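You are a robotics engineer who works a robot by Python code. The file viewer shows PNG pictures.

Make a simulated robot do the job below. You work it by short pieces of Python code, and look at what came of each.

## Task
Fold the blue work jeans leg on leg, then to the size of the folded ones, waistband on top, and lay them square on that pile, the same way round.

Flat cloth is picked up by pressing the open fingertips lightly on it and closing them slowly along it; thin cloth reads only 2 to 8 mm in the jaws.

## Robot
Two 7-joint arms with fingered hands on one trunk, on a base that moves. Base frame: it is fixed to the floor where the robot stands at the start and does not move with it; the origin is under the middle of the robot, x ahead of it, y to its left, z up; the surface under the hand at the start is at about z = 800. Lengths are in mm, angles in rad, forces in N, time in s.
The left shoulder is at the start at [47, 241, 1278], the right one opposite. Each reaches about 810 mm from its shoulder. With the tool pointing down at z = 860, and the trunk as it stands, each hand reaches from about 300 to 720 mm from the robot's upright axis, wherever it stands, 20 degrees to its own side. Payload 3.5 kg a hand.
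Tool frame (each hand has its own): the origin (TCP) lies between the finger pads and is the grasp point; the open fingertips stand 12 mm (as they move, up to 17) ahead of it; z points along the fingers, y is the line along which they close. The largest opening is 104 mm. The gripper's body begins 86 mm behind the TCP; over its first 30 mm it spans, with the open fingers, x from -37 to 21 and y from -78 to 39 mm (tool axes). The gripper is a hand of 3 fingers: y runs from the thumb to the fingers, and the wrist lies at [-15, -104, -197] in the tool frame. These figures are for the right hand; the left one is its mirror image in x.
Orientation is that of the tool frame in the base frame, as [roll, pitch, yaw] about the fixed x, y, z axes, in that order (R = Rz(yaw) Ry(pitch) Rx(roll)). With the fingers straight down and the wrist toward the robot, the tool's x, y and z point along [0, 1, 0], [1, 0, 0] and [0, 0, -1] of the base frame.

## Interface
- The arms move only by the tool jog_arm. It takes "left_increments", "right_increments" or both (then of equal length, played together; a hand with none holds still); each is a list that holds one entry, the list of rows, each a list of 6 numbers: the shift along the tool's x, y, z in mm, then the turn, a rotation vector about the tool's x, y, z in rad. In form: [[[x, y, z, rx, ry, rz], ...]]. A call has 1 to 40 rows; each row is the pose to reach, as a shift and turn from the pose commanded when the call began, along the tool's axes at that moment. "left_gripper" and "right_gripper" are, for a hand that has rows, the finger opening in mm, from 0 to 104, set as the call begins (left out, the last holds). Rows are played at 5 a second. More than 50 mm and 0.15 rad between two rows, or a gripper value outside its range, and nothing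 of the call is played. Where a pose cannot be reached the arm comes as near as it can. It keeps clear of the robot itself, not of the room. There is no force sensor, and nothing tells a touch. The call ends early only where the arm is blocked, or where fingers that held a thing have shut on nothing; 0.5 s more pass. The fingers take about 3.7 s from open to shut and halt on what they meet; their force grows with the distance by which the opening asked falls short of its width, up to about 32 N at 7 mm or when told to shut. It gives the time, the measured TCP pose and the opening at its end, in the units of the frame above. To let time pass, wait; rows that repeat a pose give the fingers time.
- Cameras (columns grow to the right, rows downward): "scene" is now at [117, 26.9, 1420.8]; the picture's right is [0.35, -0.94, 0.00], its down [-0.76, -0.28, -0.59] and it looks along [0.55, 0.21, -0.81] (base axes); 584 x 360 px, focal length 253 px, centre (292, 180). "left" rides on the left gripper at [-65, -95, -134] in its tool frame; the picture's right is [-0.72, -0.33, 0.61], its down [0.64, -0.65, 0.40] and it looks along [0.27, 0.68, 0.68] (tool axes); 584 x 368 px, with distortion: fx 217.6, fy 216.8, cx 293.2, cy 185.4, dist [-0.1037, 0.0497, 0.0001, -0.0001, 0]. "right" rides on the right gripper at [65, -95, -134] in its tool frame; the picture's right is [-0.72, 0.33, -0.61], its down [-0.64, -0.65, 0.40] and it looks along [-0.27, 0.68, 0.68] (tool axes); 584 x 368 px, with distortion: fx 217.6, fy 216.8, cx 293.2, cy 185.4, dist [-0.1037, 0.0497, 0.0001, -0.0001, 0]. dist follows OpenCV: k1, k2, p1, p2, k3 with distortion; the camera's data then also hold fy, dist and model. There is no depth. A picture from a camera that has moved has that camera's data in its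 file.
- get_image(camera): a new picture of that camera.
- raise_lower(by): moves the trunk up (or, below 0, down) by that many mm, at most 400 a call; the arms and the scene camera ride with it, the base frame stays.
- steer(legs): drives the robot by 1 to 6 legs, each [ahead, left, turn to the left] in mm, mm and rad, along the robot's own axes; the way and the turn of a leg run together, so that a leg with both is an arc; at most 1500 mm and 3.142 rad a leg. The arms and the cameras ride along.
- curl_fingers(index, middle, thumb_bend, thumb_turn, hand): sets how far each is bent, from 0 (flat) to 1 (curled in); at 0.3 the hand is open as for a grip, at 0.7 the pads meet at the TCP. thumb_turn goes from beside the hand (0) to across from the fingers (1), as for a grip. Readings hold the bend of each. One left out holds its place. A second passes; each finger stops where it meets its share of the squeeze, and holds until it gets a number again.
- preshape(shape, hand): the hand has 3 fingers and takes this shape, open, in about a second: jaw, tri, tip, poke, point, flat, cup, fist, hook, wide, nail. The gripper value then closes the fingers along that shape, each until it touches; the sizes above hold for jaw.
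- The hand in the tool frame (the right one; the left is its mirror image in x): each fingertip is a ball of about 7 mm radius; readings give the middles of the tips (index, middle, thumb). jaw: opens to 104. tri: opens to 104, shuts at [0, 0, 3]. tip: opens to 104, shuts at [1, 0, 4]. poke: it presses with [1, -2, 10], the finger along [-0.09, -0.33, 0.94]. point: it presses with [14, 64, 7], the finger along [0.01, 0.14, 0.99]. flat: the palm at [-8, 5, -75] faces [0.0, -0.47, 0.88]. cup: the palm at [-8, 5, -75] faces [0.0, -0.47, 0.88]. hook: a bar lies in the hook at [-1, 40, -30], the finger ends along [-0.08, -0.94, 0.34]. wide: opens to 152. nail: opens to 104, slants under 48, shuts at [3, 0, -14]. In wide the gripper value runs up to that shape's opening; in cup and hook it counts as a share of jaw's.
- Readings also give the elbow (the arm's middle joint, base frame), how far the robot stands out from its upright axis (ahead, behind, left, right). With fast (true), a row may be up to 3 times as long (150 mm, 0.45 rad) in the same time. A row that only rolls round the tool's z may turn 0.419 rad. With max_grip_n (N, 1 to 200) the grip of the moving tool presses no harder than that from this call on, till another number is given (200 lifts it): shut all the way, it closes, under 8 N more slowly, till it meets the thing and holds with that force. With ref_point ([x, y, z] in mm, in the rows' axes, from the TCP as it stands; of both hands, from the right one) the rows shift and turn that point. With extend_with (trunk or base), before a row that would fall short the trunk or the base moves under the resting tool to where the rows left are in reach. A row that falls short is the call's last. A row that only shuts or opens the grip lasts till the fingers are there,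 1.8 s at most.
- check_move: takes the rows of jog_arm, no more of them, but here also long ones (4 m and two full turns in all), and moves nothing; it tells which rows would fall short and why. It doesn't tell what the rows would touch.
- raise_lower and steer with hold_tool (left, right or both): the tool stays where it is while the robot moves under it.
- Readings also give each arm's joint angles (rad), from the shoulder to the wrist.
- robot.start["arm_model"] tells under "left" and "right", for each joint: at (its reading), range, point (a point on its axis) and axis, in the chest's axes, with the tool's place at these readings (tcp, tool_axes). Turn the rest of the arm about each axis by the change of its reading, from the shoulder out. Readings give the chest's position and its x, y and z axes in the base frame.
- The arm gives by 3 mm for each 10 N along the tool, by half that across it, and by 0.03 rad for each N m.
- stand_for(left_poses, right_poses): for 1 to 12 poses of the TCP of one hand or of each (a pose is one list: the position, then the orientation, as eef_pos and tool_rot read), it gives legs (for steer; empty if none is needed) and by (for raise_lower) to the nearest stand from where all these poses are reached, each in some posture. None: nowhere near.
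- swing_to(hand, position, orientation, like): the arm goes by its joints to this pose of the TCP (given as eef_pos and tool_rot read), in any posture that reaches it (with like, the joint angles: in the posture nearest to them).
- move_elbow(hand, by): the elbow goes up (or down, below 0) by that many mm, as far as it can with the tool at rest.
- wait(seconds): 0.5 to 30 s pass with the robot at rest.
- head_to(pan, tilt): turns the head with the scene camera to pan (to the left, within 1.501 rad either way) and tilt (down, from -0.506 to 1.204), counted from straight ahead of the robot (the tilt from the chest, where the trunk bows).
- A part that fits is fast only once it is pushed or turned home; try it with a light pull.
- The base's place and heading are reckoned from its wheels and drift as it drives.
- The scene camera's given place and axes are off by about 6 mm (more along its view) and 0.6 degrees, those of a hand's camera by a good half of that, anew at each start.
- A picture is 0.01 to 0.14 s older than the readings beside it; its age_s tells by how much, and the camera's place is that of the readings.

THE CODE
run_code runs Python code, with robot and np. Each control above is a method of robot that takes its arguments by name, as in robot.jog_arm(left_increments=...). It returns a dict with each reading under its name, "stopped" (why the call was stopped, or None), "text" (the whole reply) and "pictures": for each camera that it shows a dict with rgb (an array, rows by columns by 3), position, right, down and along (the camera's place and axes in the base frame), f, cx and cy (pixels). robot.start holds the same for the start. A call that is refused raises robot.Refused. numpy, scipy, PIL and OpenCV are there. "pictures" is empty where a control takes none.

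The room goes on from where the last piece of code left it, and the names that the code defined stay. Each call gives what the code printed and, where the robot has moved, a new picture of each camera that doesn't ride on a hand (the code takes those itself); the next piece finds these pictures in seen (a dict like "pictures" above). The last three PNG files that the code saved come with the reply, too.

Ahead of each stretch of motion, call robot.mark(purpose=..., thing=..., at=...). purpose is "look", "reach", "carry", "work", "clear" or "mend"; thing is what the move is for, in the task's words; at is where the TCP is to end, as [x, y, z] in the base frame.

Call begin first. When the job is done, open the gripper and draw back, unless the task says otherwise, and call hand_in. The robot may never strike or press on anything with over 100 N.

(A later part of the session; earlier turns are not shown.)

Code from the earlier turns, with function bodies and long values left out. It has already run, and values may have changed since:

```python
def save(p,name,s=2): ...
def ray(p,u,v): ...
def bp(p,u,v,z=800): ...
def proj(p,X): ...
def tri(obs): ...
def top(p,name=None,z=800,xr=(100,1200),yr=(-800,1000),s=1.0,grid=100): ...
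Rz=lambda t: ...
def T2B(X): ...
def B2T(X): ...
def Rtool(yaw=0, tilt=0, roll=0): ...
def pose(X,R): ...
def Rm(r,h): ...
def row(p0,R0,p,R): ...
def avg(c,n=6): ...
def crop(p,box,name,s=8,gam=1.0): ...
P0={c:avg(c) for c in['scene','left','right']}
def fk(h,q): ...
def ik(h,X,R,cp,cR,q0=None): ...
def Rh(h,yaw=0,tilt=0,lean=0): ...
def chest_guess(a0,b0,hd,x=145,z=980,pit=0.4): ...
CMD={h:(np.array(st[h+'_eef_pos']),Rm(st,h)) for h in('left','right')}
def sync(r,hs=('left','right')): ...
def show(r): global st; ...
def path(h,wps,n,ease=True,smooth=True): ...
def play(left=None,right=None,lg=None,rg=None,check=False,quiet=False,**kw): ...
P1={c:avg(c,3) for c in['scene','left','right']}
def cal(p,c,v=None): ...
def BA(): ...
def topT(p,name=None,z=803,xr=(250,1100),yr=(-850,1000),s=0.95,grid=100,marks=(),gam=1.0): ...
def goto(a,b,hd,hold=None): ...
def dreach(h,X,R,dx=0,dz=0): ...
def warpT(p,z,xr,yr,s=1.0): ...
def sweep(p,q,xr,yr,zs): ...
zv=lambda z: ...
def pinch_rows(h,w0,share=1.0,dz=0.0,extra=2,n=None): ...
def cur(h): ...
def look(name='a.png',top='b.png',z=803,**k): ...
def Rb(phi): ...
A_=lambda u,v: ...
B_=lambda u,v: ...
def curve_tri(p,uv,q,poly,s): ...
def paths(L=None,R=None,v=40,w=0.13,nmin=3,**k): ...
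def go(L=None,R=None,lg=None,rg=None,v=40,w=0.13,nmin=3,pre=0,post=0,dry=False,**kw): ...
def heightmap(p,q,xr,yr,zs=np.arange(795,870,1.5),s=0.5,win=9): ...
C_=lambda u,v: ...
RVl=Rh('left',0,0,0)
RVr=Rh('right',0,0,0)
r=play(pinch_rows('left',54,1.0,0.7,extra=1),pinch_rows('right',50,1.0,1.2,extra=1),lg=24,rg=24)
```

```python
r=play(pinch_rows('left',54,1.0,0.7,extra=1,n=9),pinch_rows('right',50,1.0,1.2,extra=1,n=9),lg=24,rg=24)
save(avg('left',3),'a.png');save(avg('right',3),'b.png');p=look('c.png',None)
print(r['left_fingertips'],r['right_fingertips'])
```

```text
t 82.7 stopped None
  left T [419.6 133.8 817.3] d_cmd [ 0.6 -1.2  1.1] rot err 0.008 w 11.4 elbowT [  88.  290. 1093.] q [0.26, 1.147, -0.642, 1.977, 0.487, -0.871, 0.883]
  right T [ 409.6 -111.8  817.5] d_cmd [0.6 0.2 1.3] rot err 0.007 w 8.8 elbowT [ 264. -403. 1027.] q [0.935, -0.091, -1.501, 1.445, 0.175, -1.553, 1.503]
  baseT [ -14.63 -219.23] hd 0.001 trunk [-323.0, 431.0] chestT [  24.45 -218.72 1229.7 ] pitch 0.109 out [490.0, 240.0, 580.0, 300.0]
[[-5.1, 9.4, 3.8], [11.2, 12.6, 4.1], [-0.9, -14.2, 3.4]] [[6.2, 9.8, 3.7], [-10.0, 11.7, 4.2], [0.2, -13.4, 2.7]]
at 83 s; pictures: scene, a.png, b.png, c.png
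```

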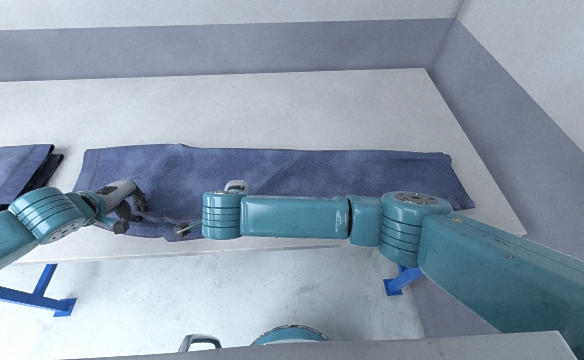

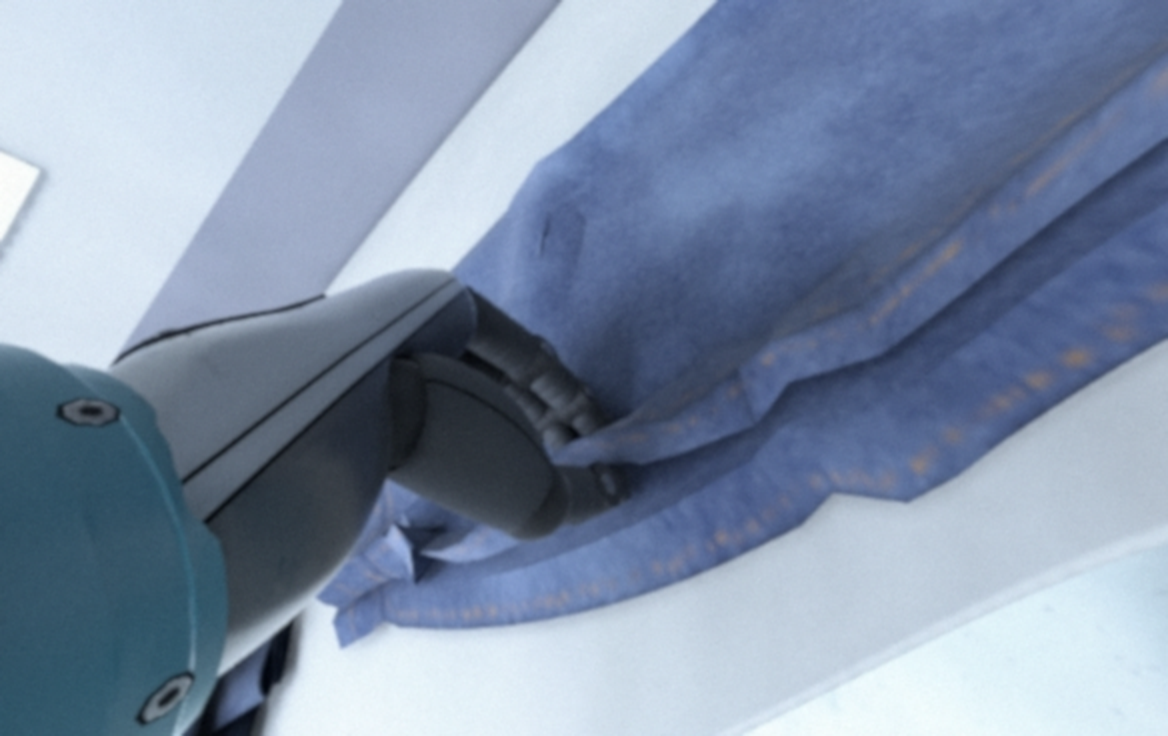

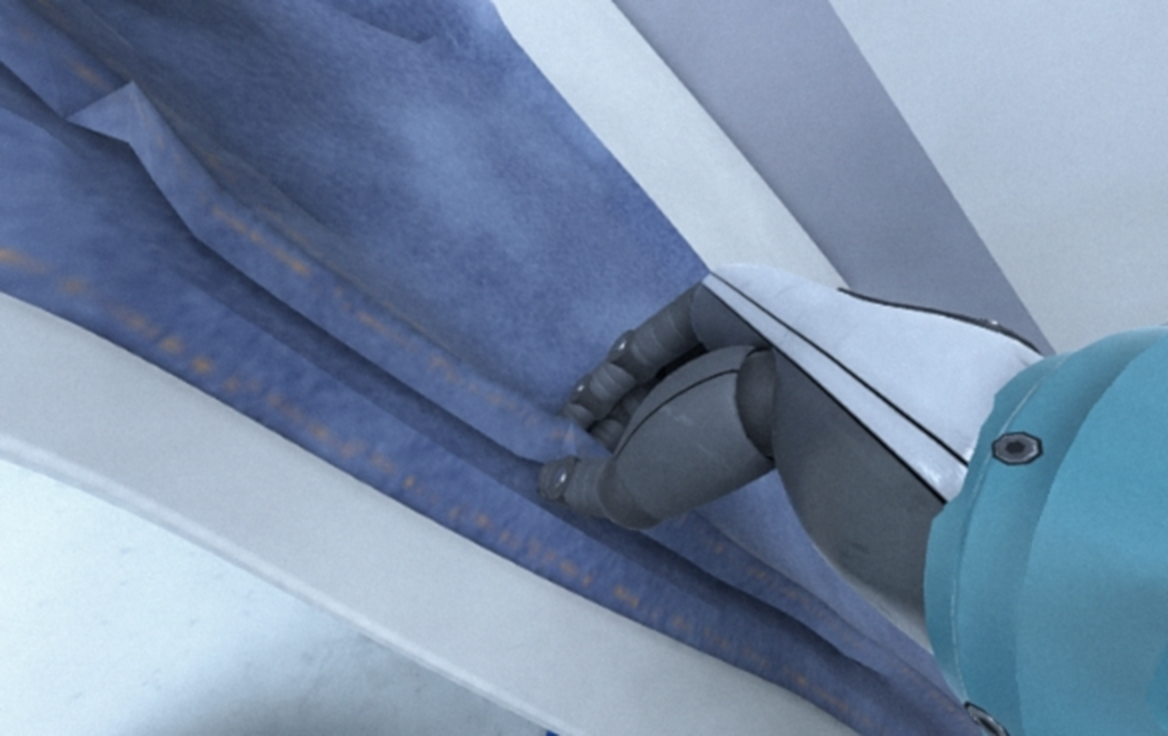

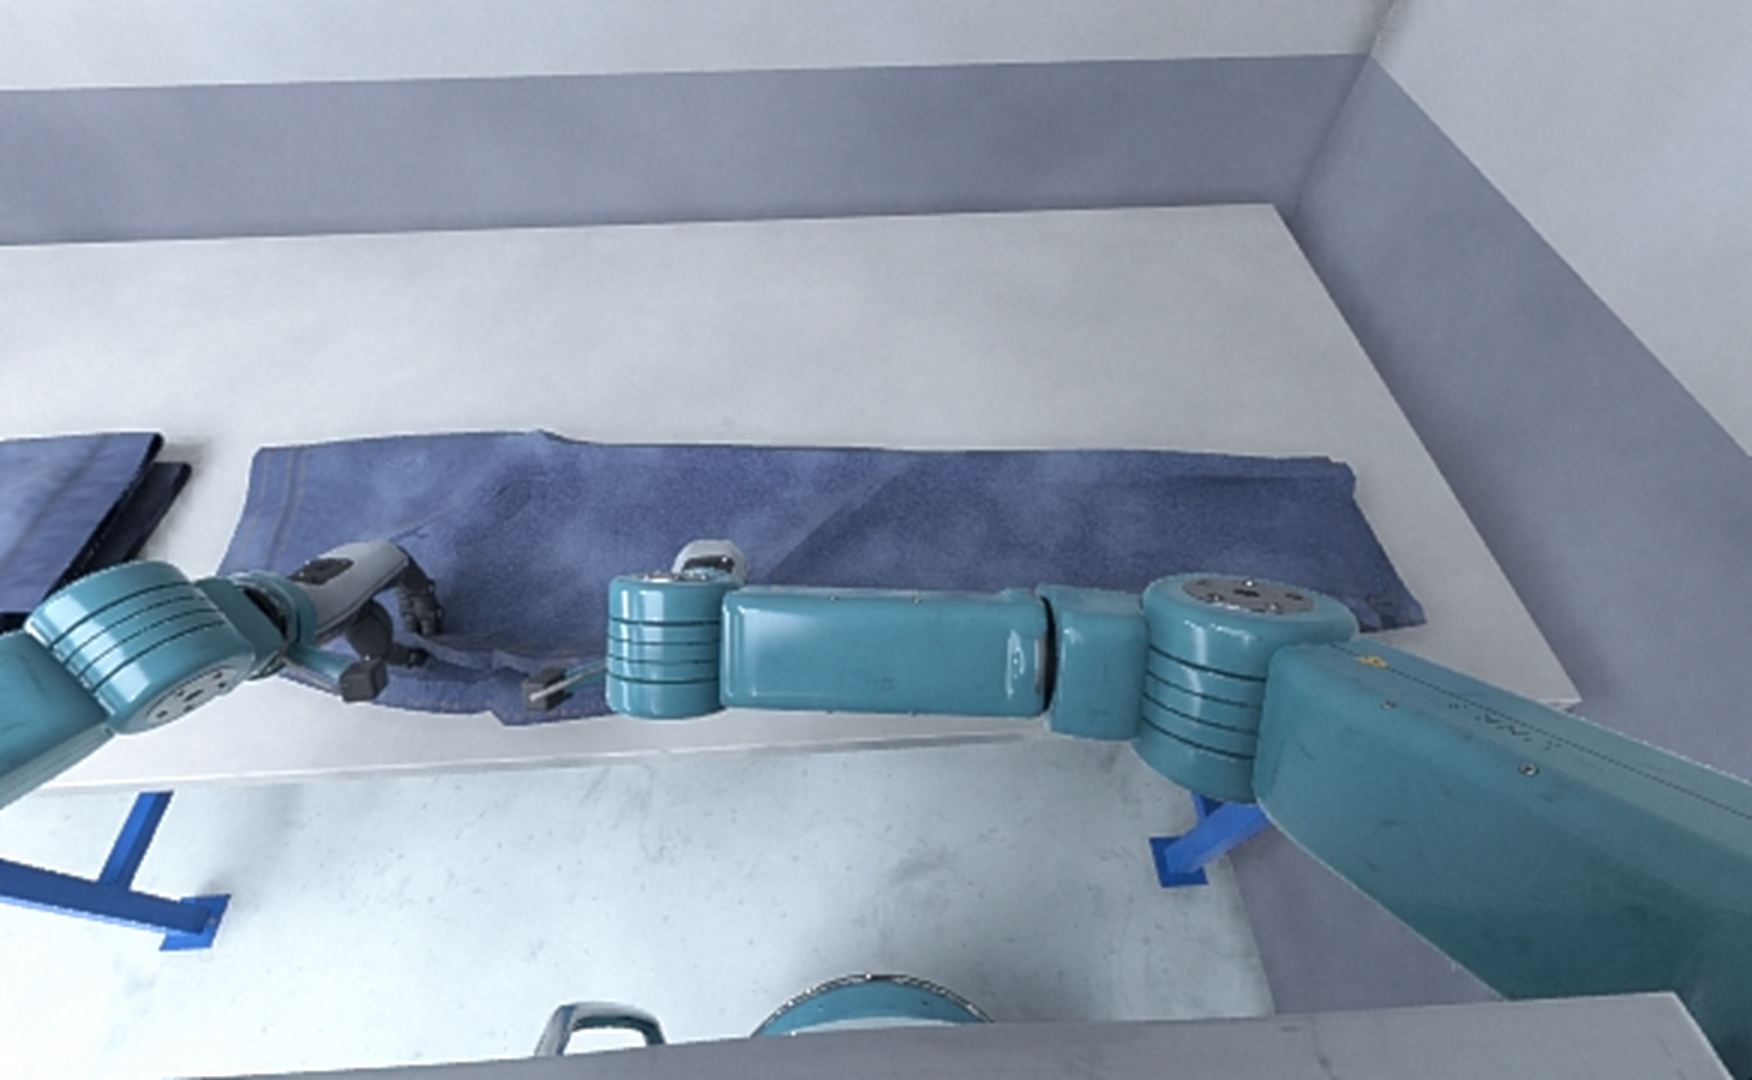

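```python
robot.mark(purpose='reach',thing='hems of the blue work jeans',at=[float(v) for v in T2B([490,-660,820])])
RH=Rh('right',1.5,0,0.15)
Lw=[([421,135,826],RVl),([424,137,850],RVl),([410,230,960],RVl),([380,260,1000],RVl)]
Rw=[([411,-112,826],RVr),([414,-114,850],RVr),([440,-330,930],Rh('right',0.6,0,0.05)),([480,-630,905],RH)]
Lp1=[(T2B(x),R) for x,R in(([420,135,819],RVl),([421,135,822],RVl),([422,135,828],RVl),([423,136,838],RVl))]
Rp1=[(T2B(x),R) for x,R in(([410,-112,819],RVr),([411,-112,822],RVr),([412,-112,828],RVr),([413,-113,838],RVr))]
keep=dict(CMD);CMD['left']=Lp1[-1];CMD['right']=Rp1[-1]
Lp,Rp=paths([(T2B(x),R) for x,R in Lw[1:]],[(T2B(x),R) for x,R in Rw[1:]],44,0.14);CMD.update(keep)
c=play(Lp1+Lp,Rp1+Rp,check=True)
if 'every row' in c['text']:
    r=play(Lp1+Lp,Rp1+Rp,lg=70,rg=76)
    p=look();save(avg('right',3),'c.png')
```

```text
every row is in reach
left fingertips at the last pose, as now bent (base frame): [[336.0, 323.0, 996.0], [335.0, 339.0, 996.0], [312.0, 323.0, 997.0]]
right fingertips at the last pose, as now bent (base frame): [[597.0, -537.0, 902.0], [581.0, -542.0, 899.0], [585.0, -516.0, 902.0]]
t 87.8 stopped None
  left T [ 380.4  259.3 1000.4] d_cmd [ 0.4 -0.7  0.4] rot err 0.007 w 68.2 elbowT [  37.  302. 1340.] q [0.365, 2.011, -0.705, 2.084, 1.395, -0.41, 0.552]
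  right T [ 479.5 -629.8  904.6] d_cmd [-0.5  0.2 -0.4] rot err 0.006 w 77.9 elbowT [ 212. -699. 1146.] q [1.197, 1.007, -1.361, 1.775, 0.703, -1.749, 2.304]
  baseT [ -14.63 -219.23] hd 0.001 trunk [-323.0, 431.0] chestT [  24.63 -218.35 1229.1 ] pitch 0.110 out [550.0, 240.0, 590.0, 550.0]
at 88 s; pictures: scene, a.png, b.png, c.png
```

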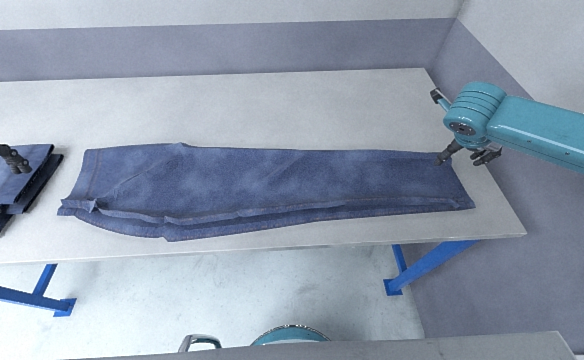

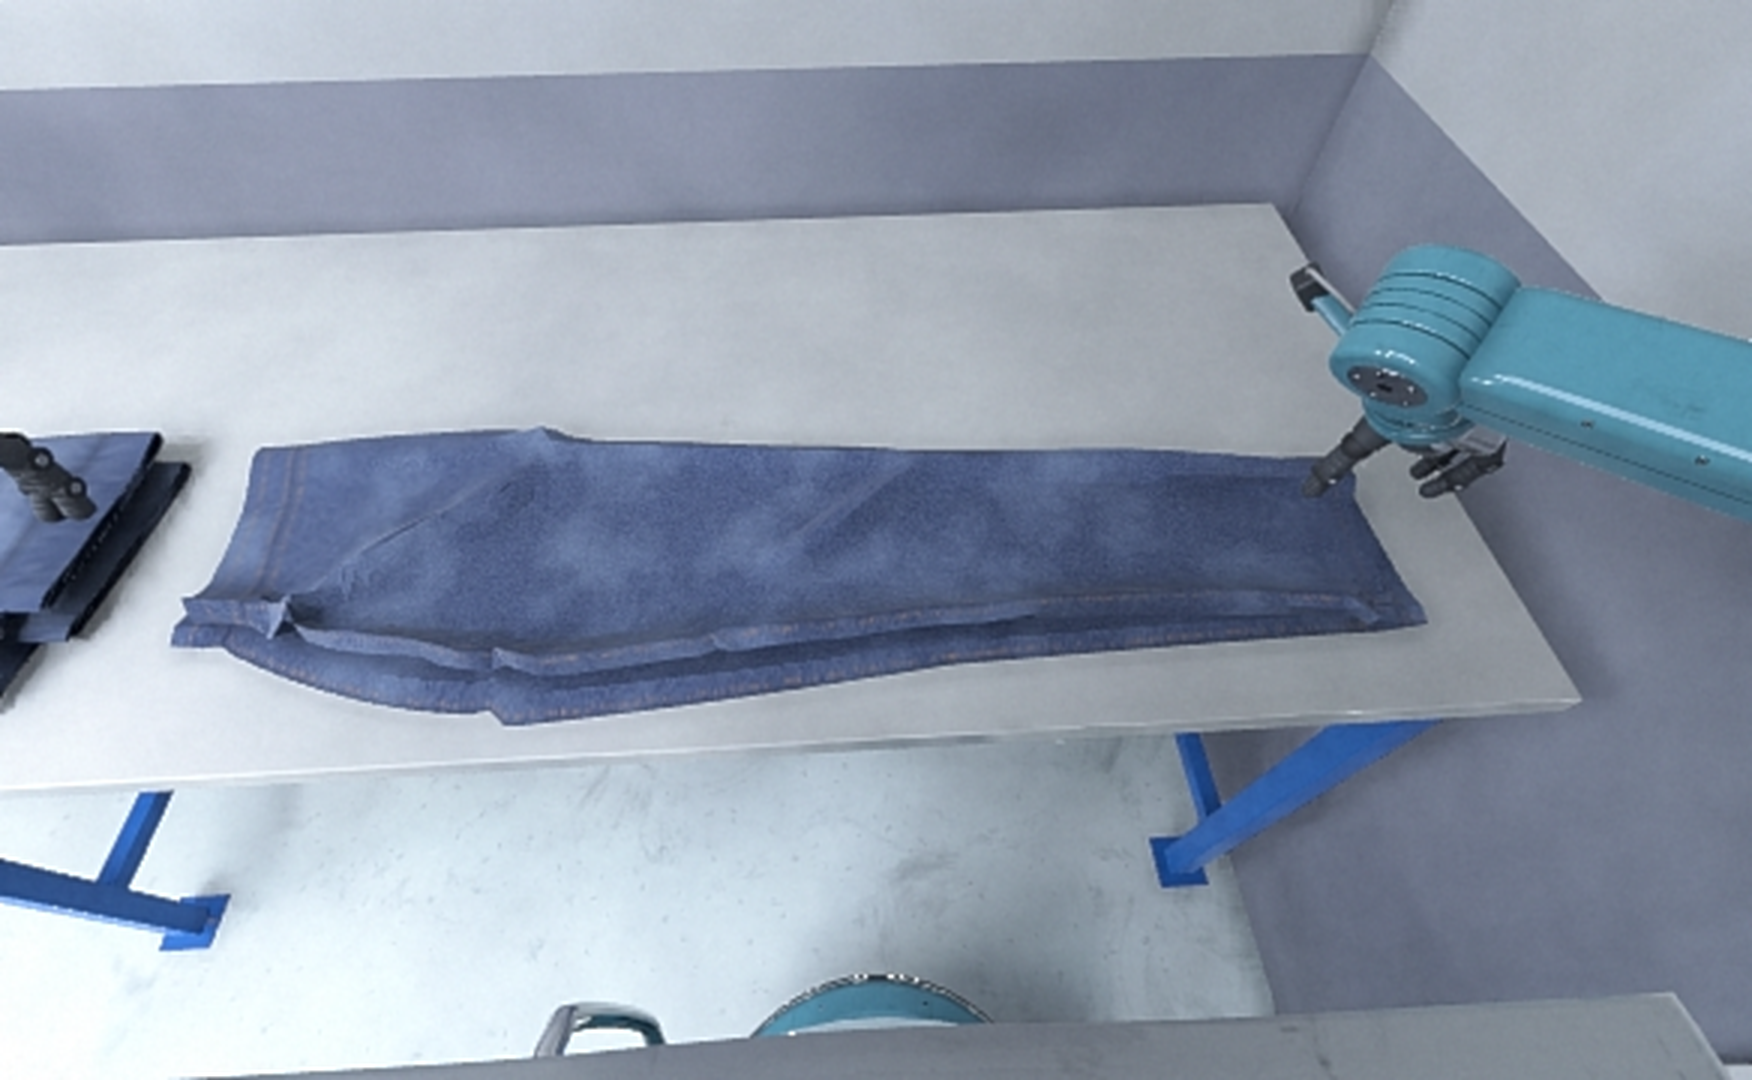

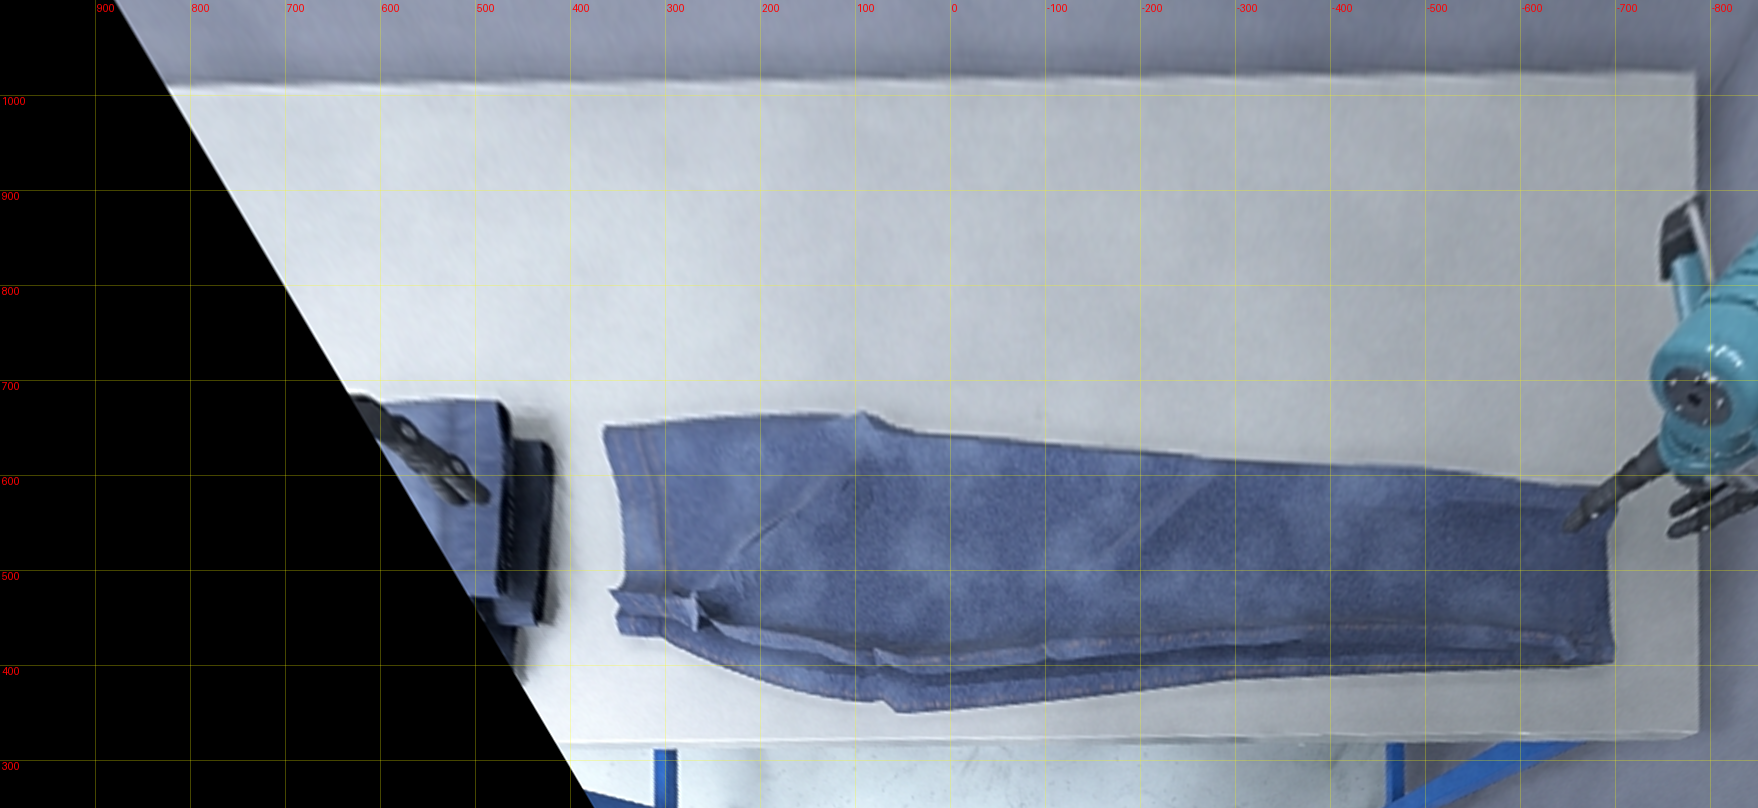

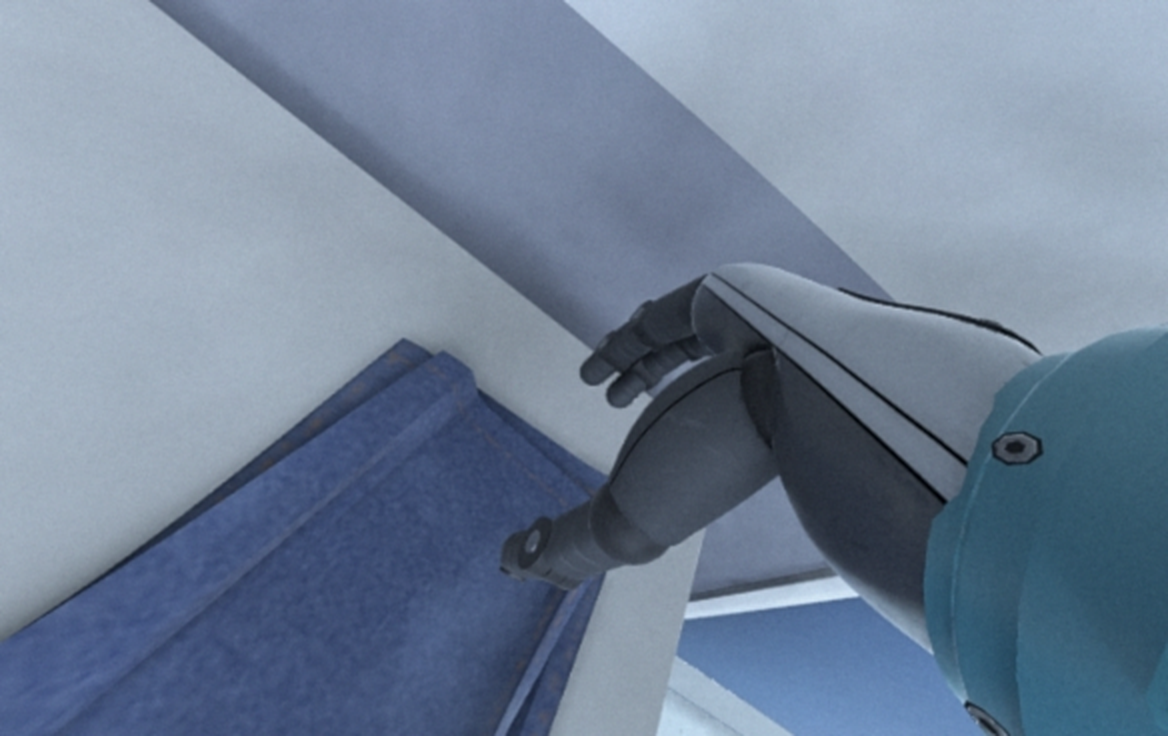

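```python
robot.mark(purpose='look',thing='pile of folded jeans',at=[float(v) for v in CMD['right'][0]])
r=robot.head_to(pan=0.45,tilt=0.9);show(r)
ps=cal(avg('scene',6),'scene');pl=cal(avg('left',4),'left');pr=cal(avg('right',4),'right')
save(ps,'a.png',3);save(pl,'b.png',3)
topT(pr,'c.png',z=805,xr=(350,650),yr=(-780,-480),s=3,grid=50);
```

```text
t 89.1 stopped None
  left T [ 380.4  259.2 1000.4] d_cmd [ 0.4 -0.8  0.4] rot err 0.007 w 68.2 elbowT [  37.  302. 1340.] q [0.363, 2.009, -0.705, 2.082, 1.395, -0.41, 0.552]
  right T [ 479.2 -630.3  904.9] d_cmd [-0.8 -0.3 -0.1] rot err 0.005 w 77.9 elbowT [ 211. -699. 1146.] q [1.197, 1.009, -1.361, 1.777, 0.703, -1.751, 2.304]
  baseT [ -14.63 -219.23] hd 0.001 trunk [-323.0, 431.0] chestT [  24.59 -218.55 1229.1 ] pitch 0.110 out [550.0, 240.0, 590.0, 550.0]
at 89 s; pictures: scene, a.png, b.png, c.png
```

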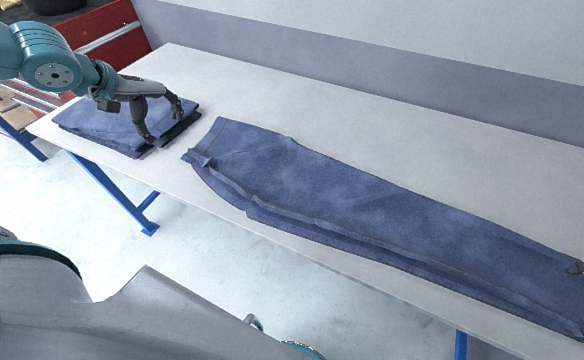

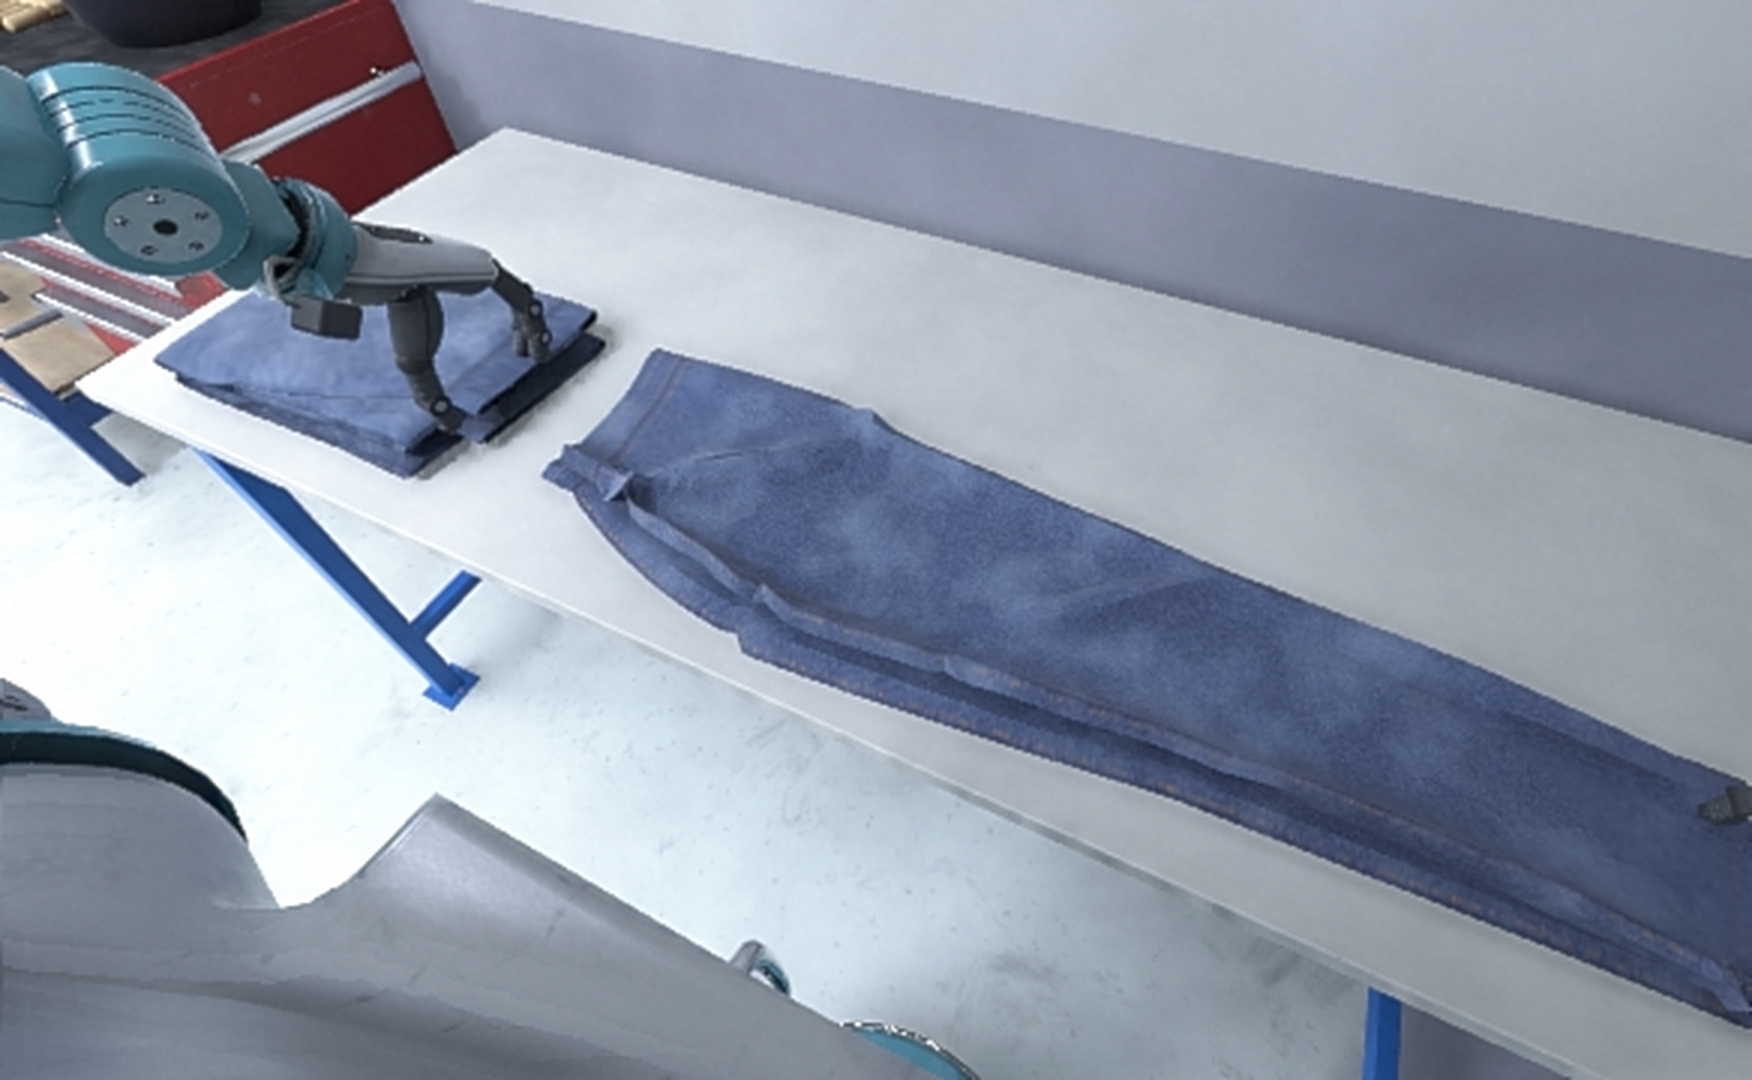

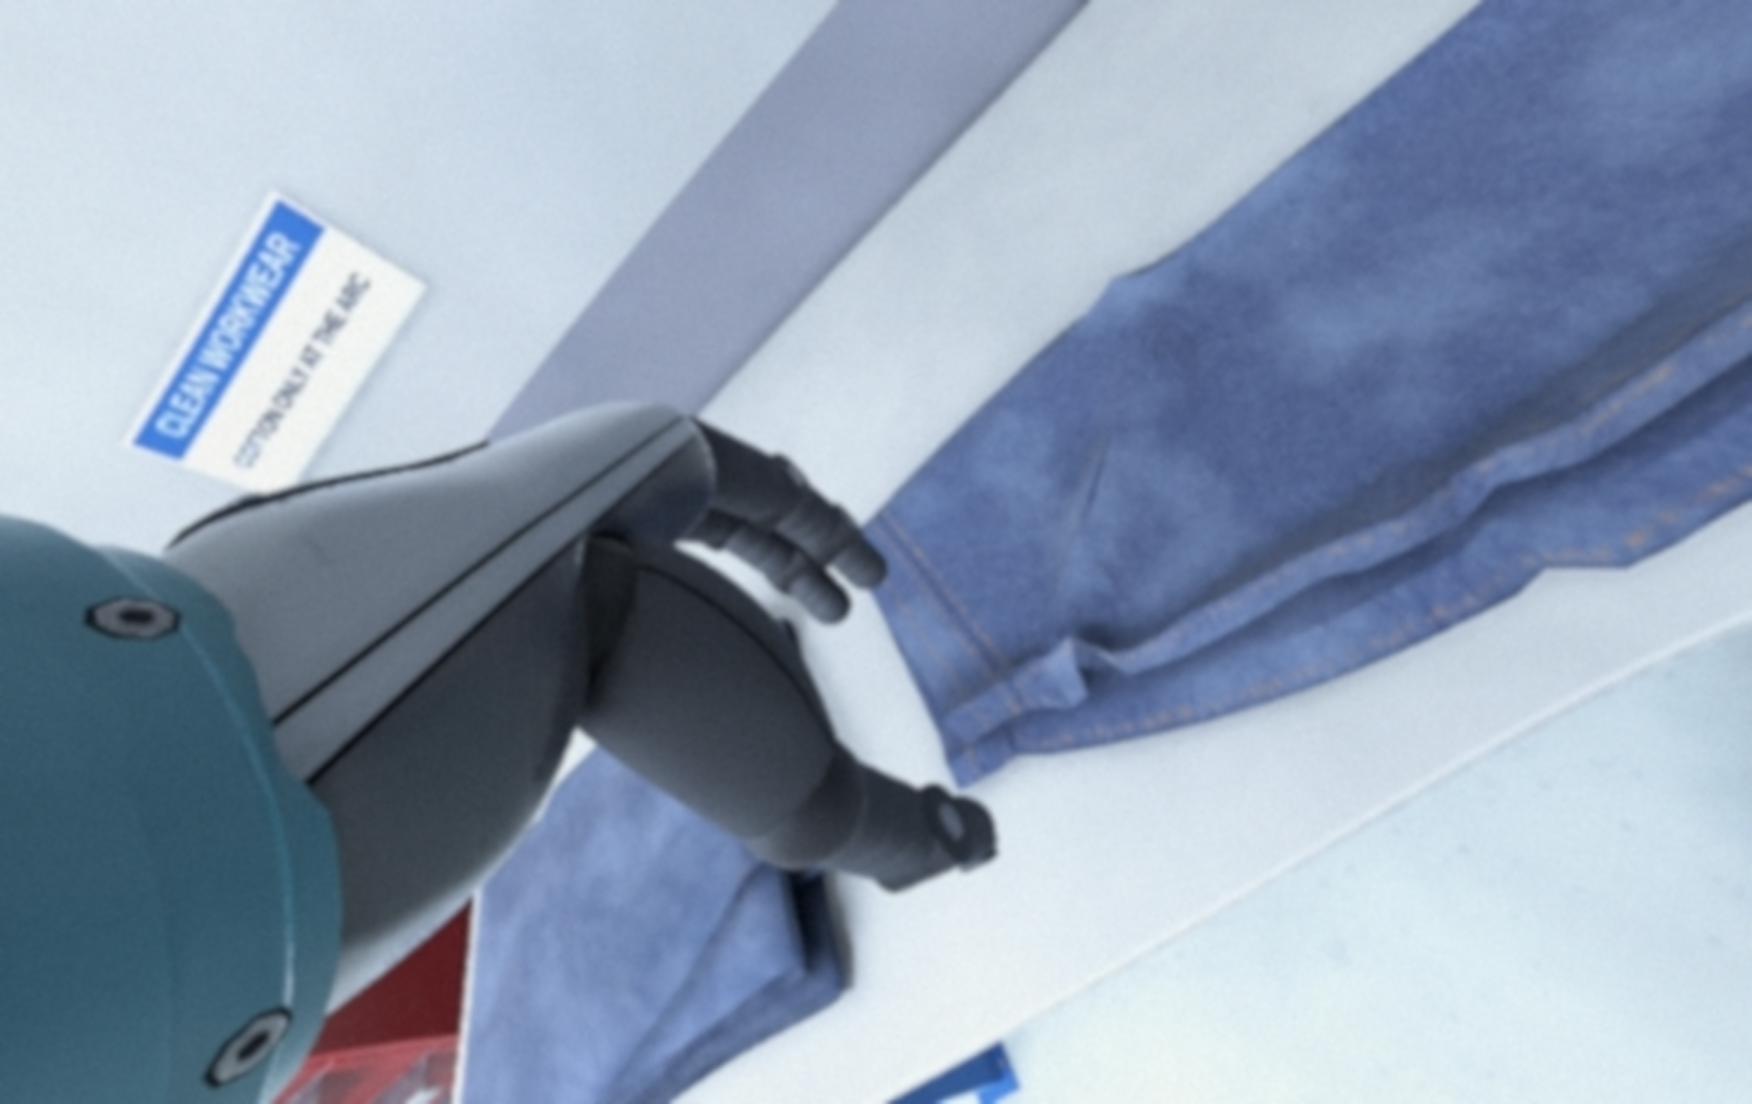

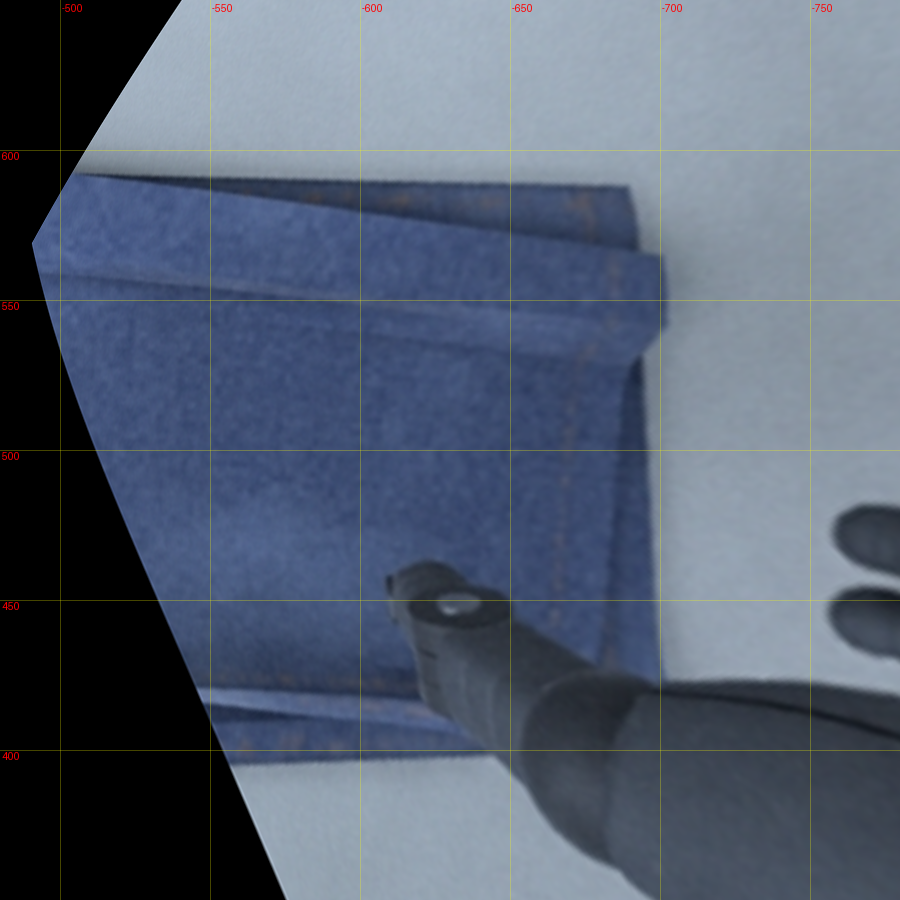

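```python
PS_pile=ps
S0c=cal(P1['scene'],'scene')
topT(ps,'a.png',z=838,xr=(300,750),yr=(350,950),s=2.5,grid=50,gam=0.8)
topT(S0c,'b.png',z=838,xr=(300,750),yr=(350,950),s=2.5,grid=50,gam=0.8)
for n,uv,z in(('top near left',(155,360),835),('low near left',(175,377),812),('low near right',(410,477),800),('top near right',(408,452),828),('top wb far',(594,311),841),('low wb far',(603,341),812),('low wb near',(482,443),808),('table near left',(77,383),798)):
    print(n,B2T(bp(ps,uv[0]/3,uv[1]/3,z)).round())
print('p1',B2T(tri([(ps,594/3,311/3),(cal(P0['left'],'left'),476/2,648/2),(cal(P1['left'],'left'),420/2,587/2)])[0]))
print('cab handle far end',B2T(tri([(ps,418/3,70/3),(S0c,247/3,152/3)])[0]),'lock',B2T(tri([(ps,378/3,71/3),(S0c,203/3,160/3)])[0]))
for uv in((185,63),(0,385),(95,465),(35,325)):
    o,d=ray(S0c,uv[0]/3,uv[1]/3);o=B2T(o);d=B2T(d);print(uv,[(o+d*(b-o[1])/d[1]).round() for b in(1000,1100)])
```

```text
top near left [365. 814. 835.]
low near left [367. 809. 812.]
low near right [376. 470. 800.]
top near right [387. 466. 828.]
top wb far [639. 433. 841.]
low wb far [627. 420. 812.]
low wb near [440. 431. 808.]
table near left [318. 924. 798.]
p1 [644.31 433.71 836.48]
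cab handle far end [948.09 989.36 900.62] lock [889.55 994.61 919.03]
(185, 63) [array([ 957., 1000., 1005.]), array([1042., 1100.,  964.])]
(0, 385) [array([ 536., 1000.,  871.]), array([ 579., 1100.,  816.])]
(95, 465) [array([ 532., 1000.,  750.]), array([ 574., 1100.,  683.])]
(35, 325) [array([ 606., 1000.,  893.]), array([ 655., 1100.,  840.])]
at 89 s; pictures: a.png, b.png
```

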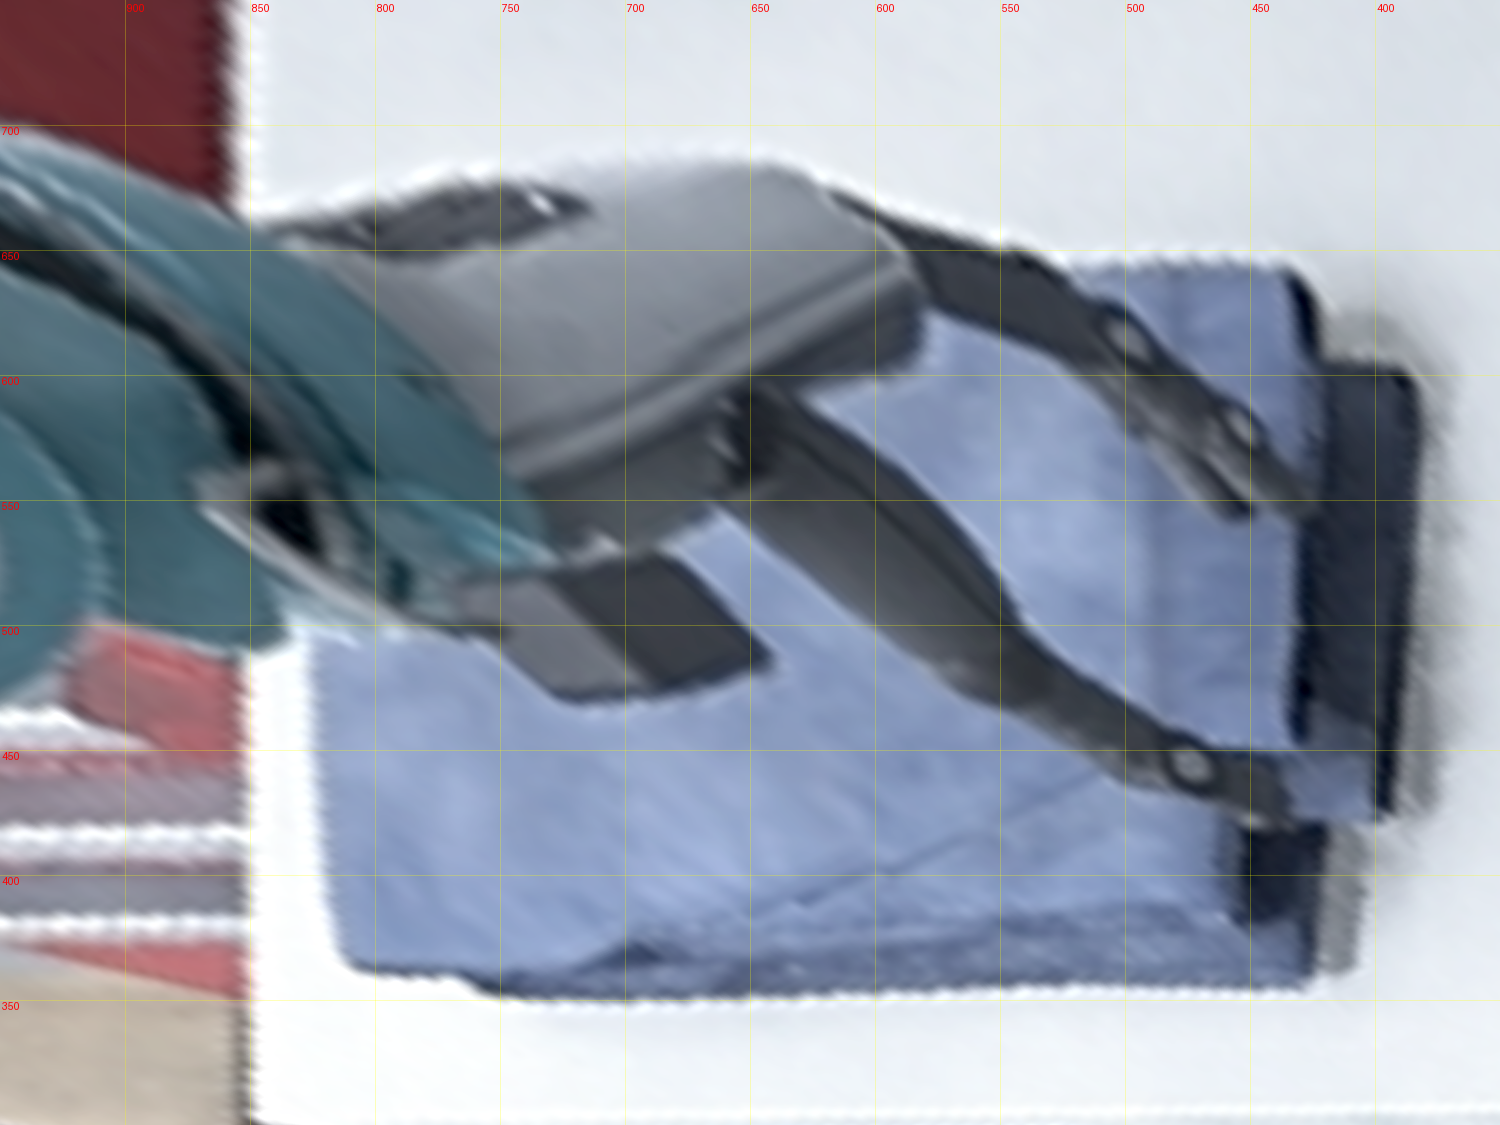

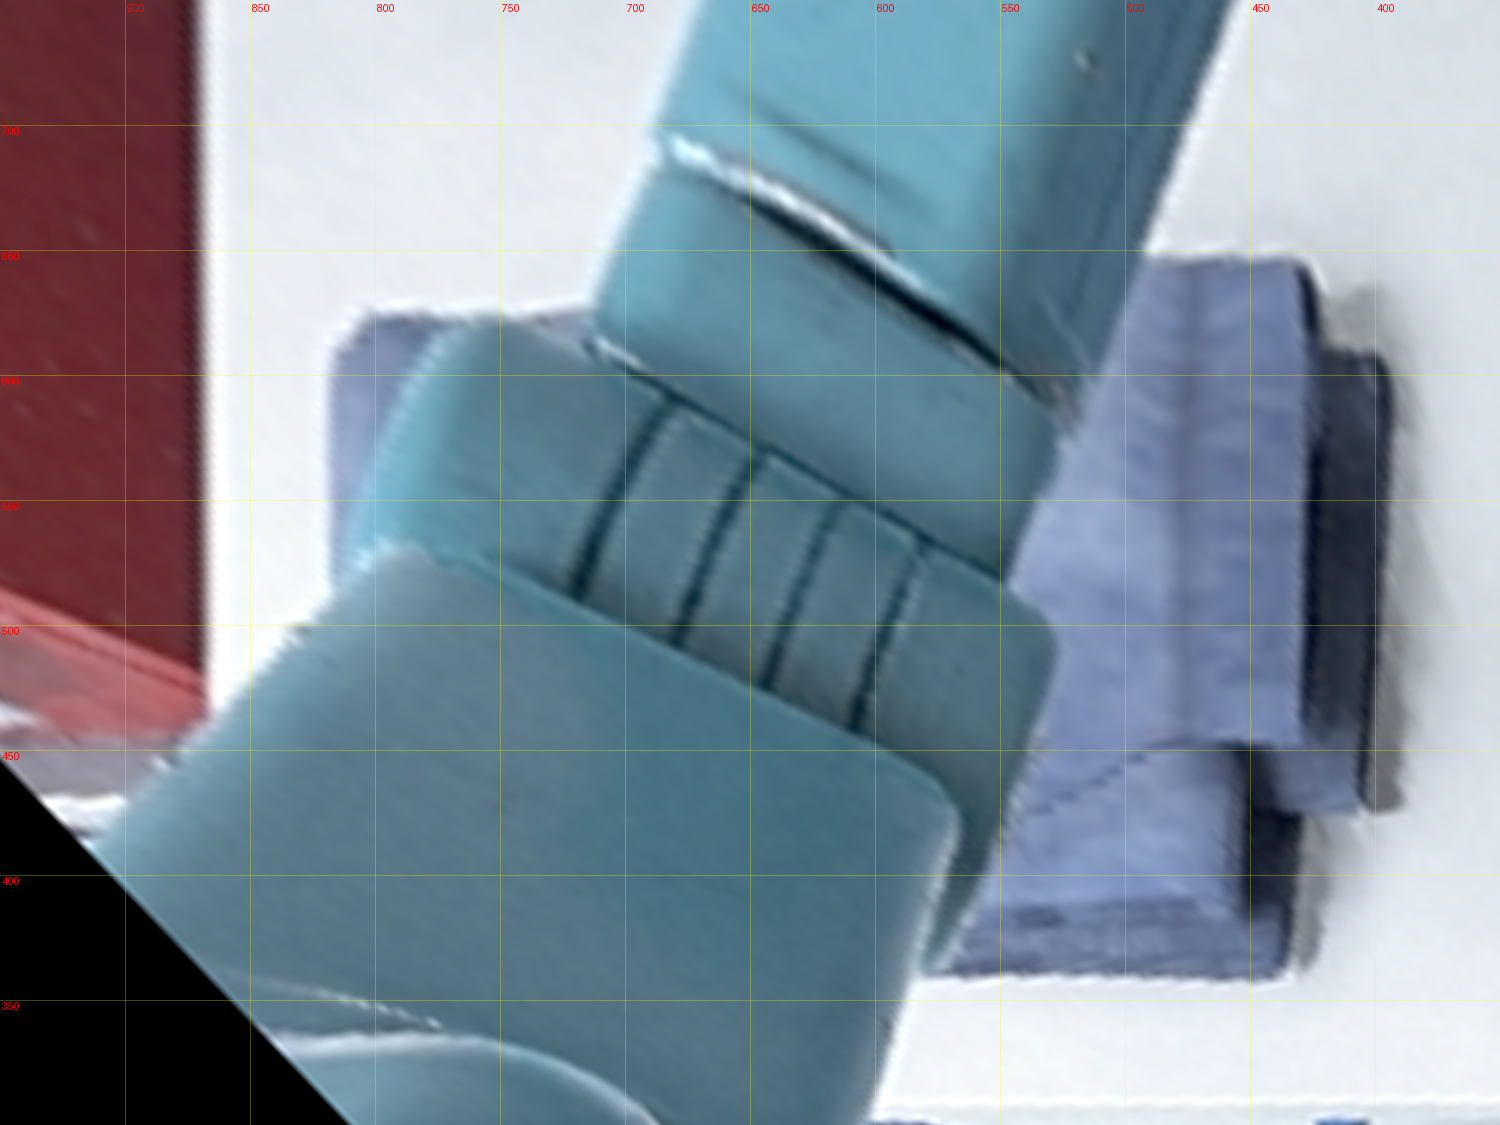

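```python
RH=Rh('right',1.57,-0.05,0.08)
robot.mark(purpose='reach',thing='hems of the blue work jeans',at=[float(v) for v in T2B([488,-645,814])])
r=robot.head_to(pan=-0.15,tilt=0.95)
r=go(None,[([487,-644,850],RH),([488,-645,814],RH)],rg=70,v=22)
print(r['right_fingertips']);save(avg('right',3),'a.png')
```

```text
t 92.2 stopped None
  left T [ 380.   259.7 1000.5] d_cmd [ 0.  -0.3  0.5] rot err 0.007 w 68.2 elbowT [  37.  302. 1340.] q [0.365, 2.011, -0.705, 2.082, 1.395, -0.41, 0.552]
  right T [ 486.9 -645.3  816.3] d_cmd [-1.1 -0.3  2.3] rot err 0.006 w 69.7 elbowT [ 226. -674. 1113.] q [1.096, 0.883, -1.398, 1.45, 0.709, -1.564, 2.283]
  baseT [ -14.63 -219.23] hd 0.001 trunk [-323.0, 431.0] chestT [  24.07 -218.04 1229.  ] pitch 0.109 out [570.0, 240.0, 590.0, 520.0]
[[6.1, 42.4, 4.3], [-10.8, 41.0, 3.2], [-0.2, -42.8, 3.0]]
at 92 s; pictures: scene, a.png
```

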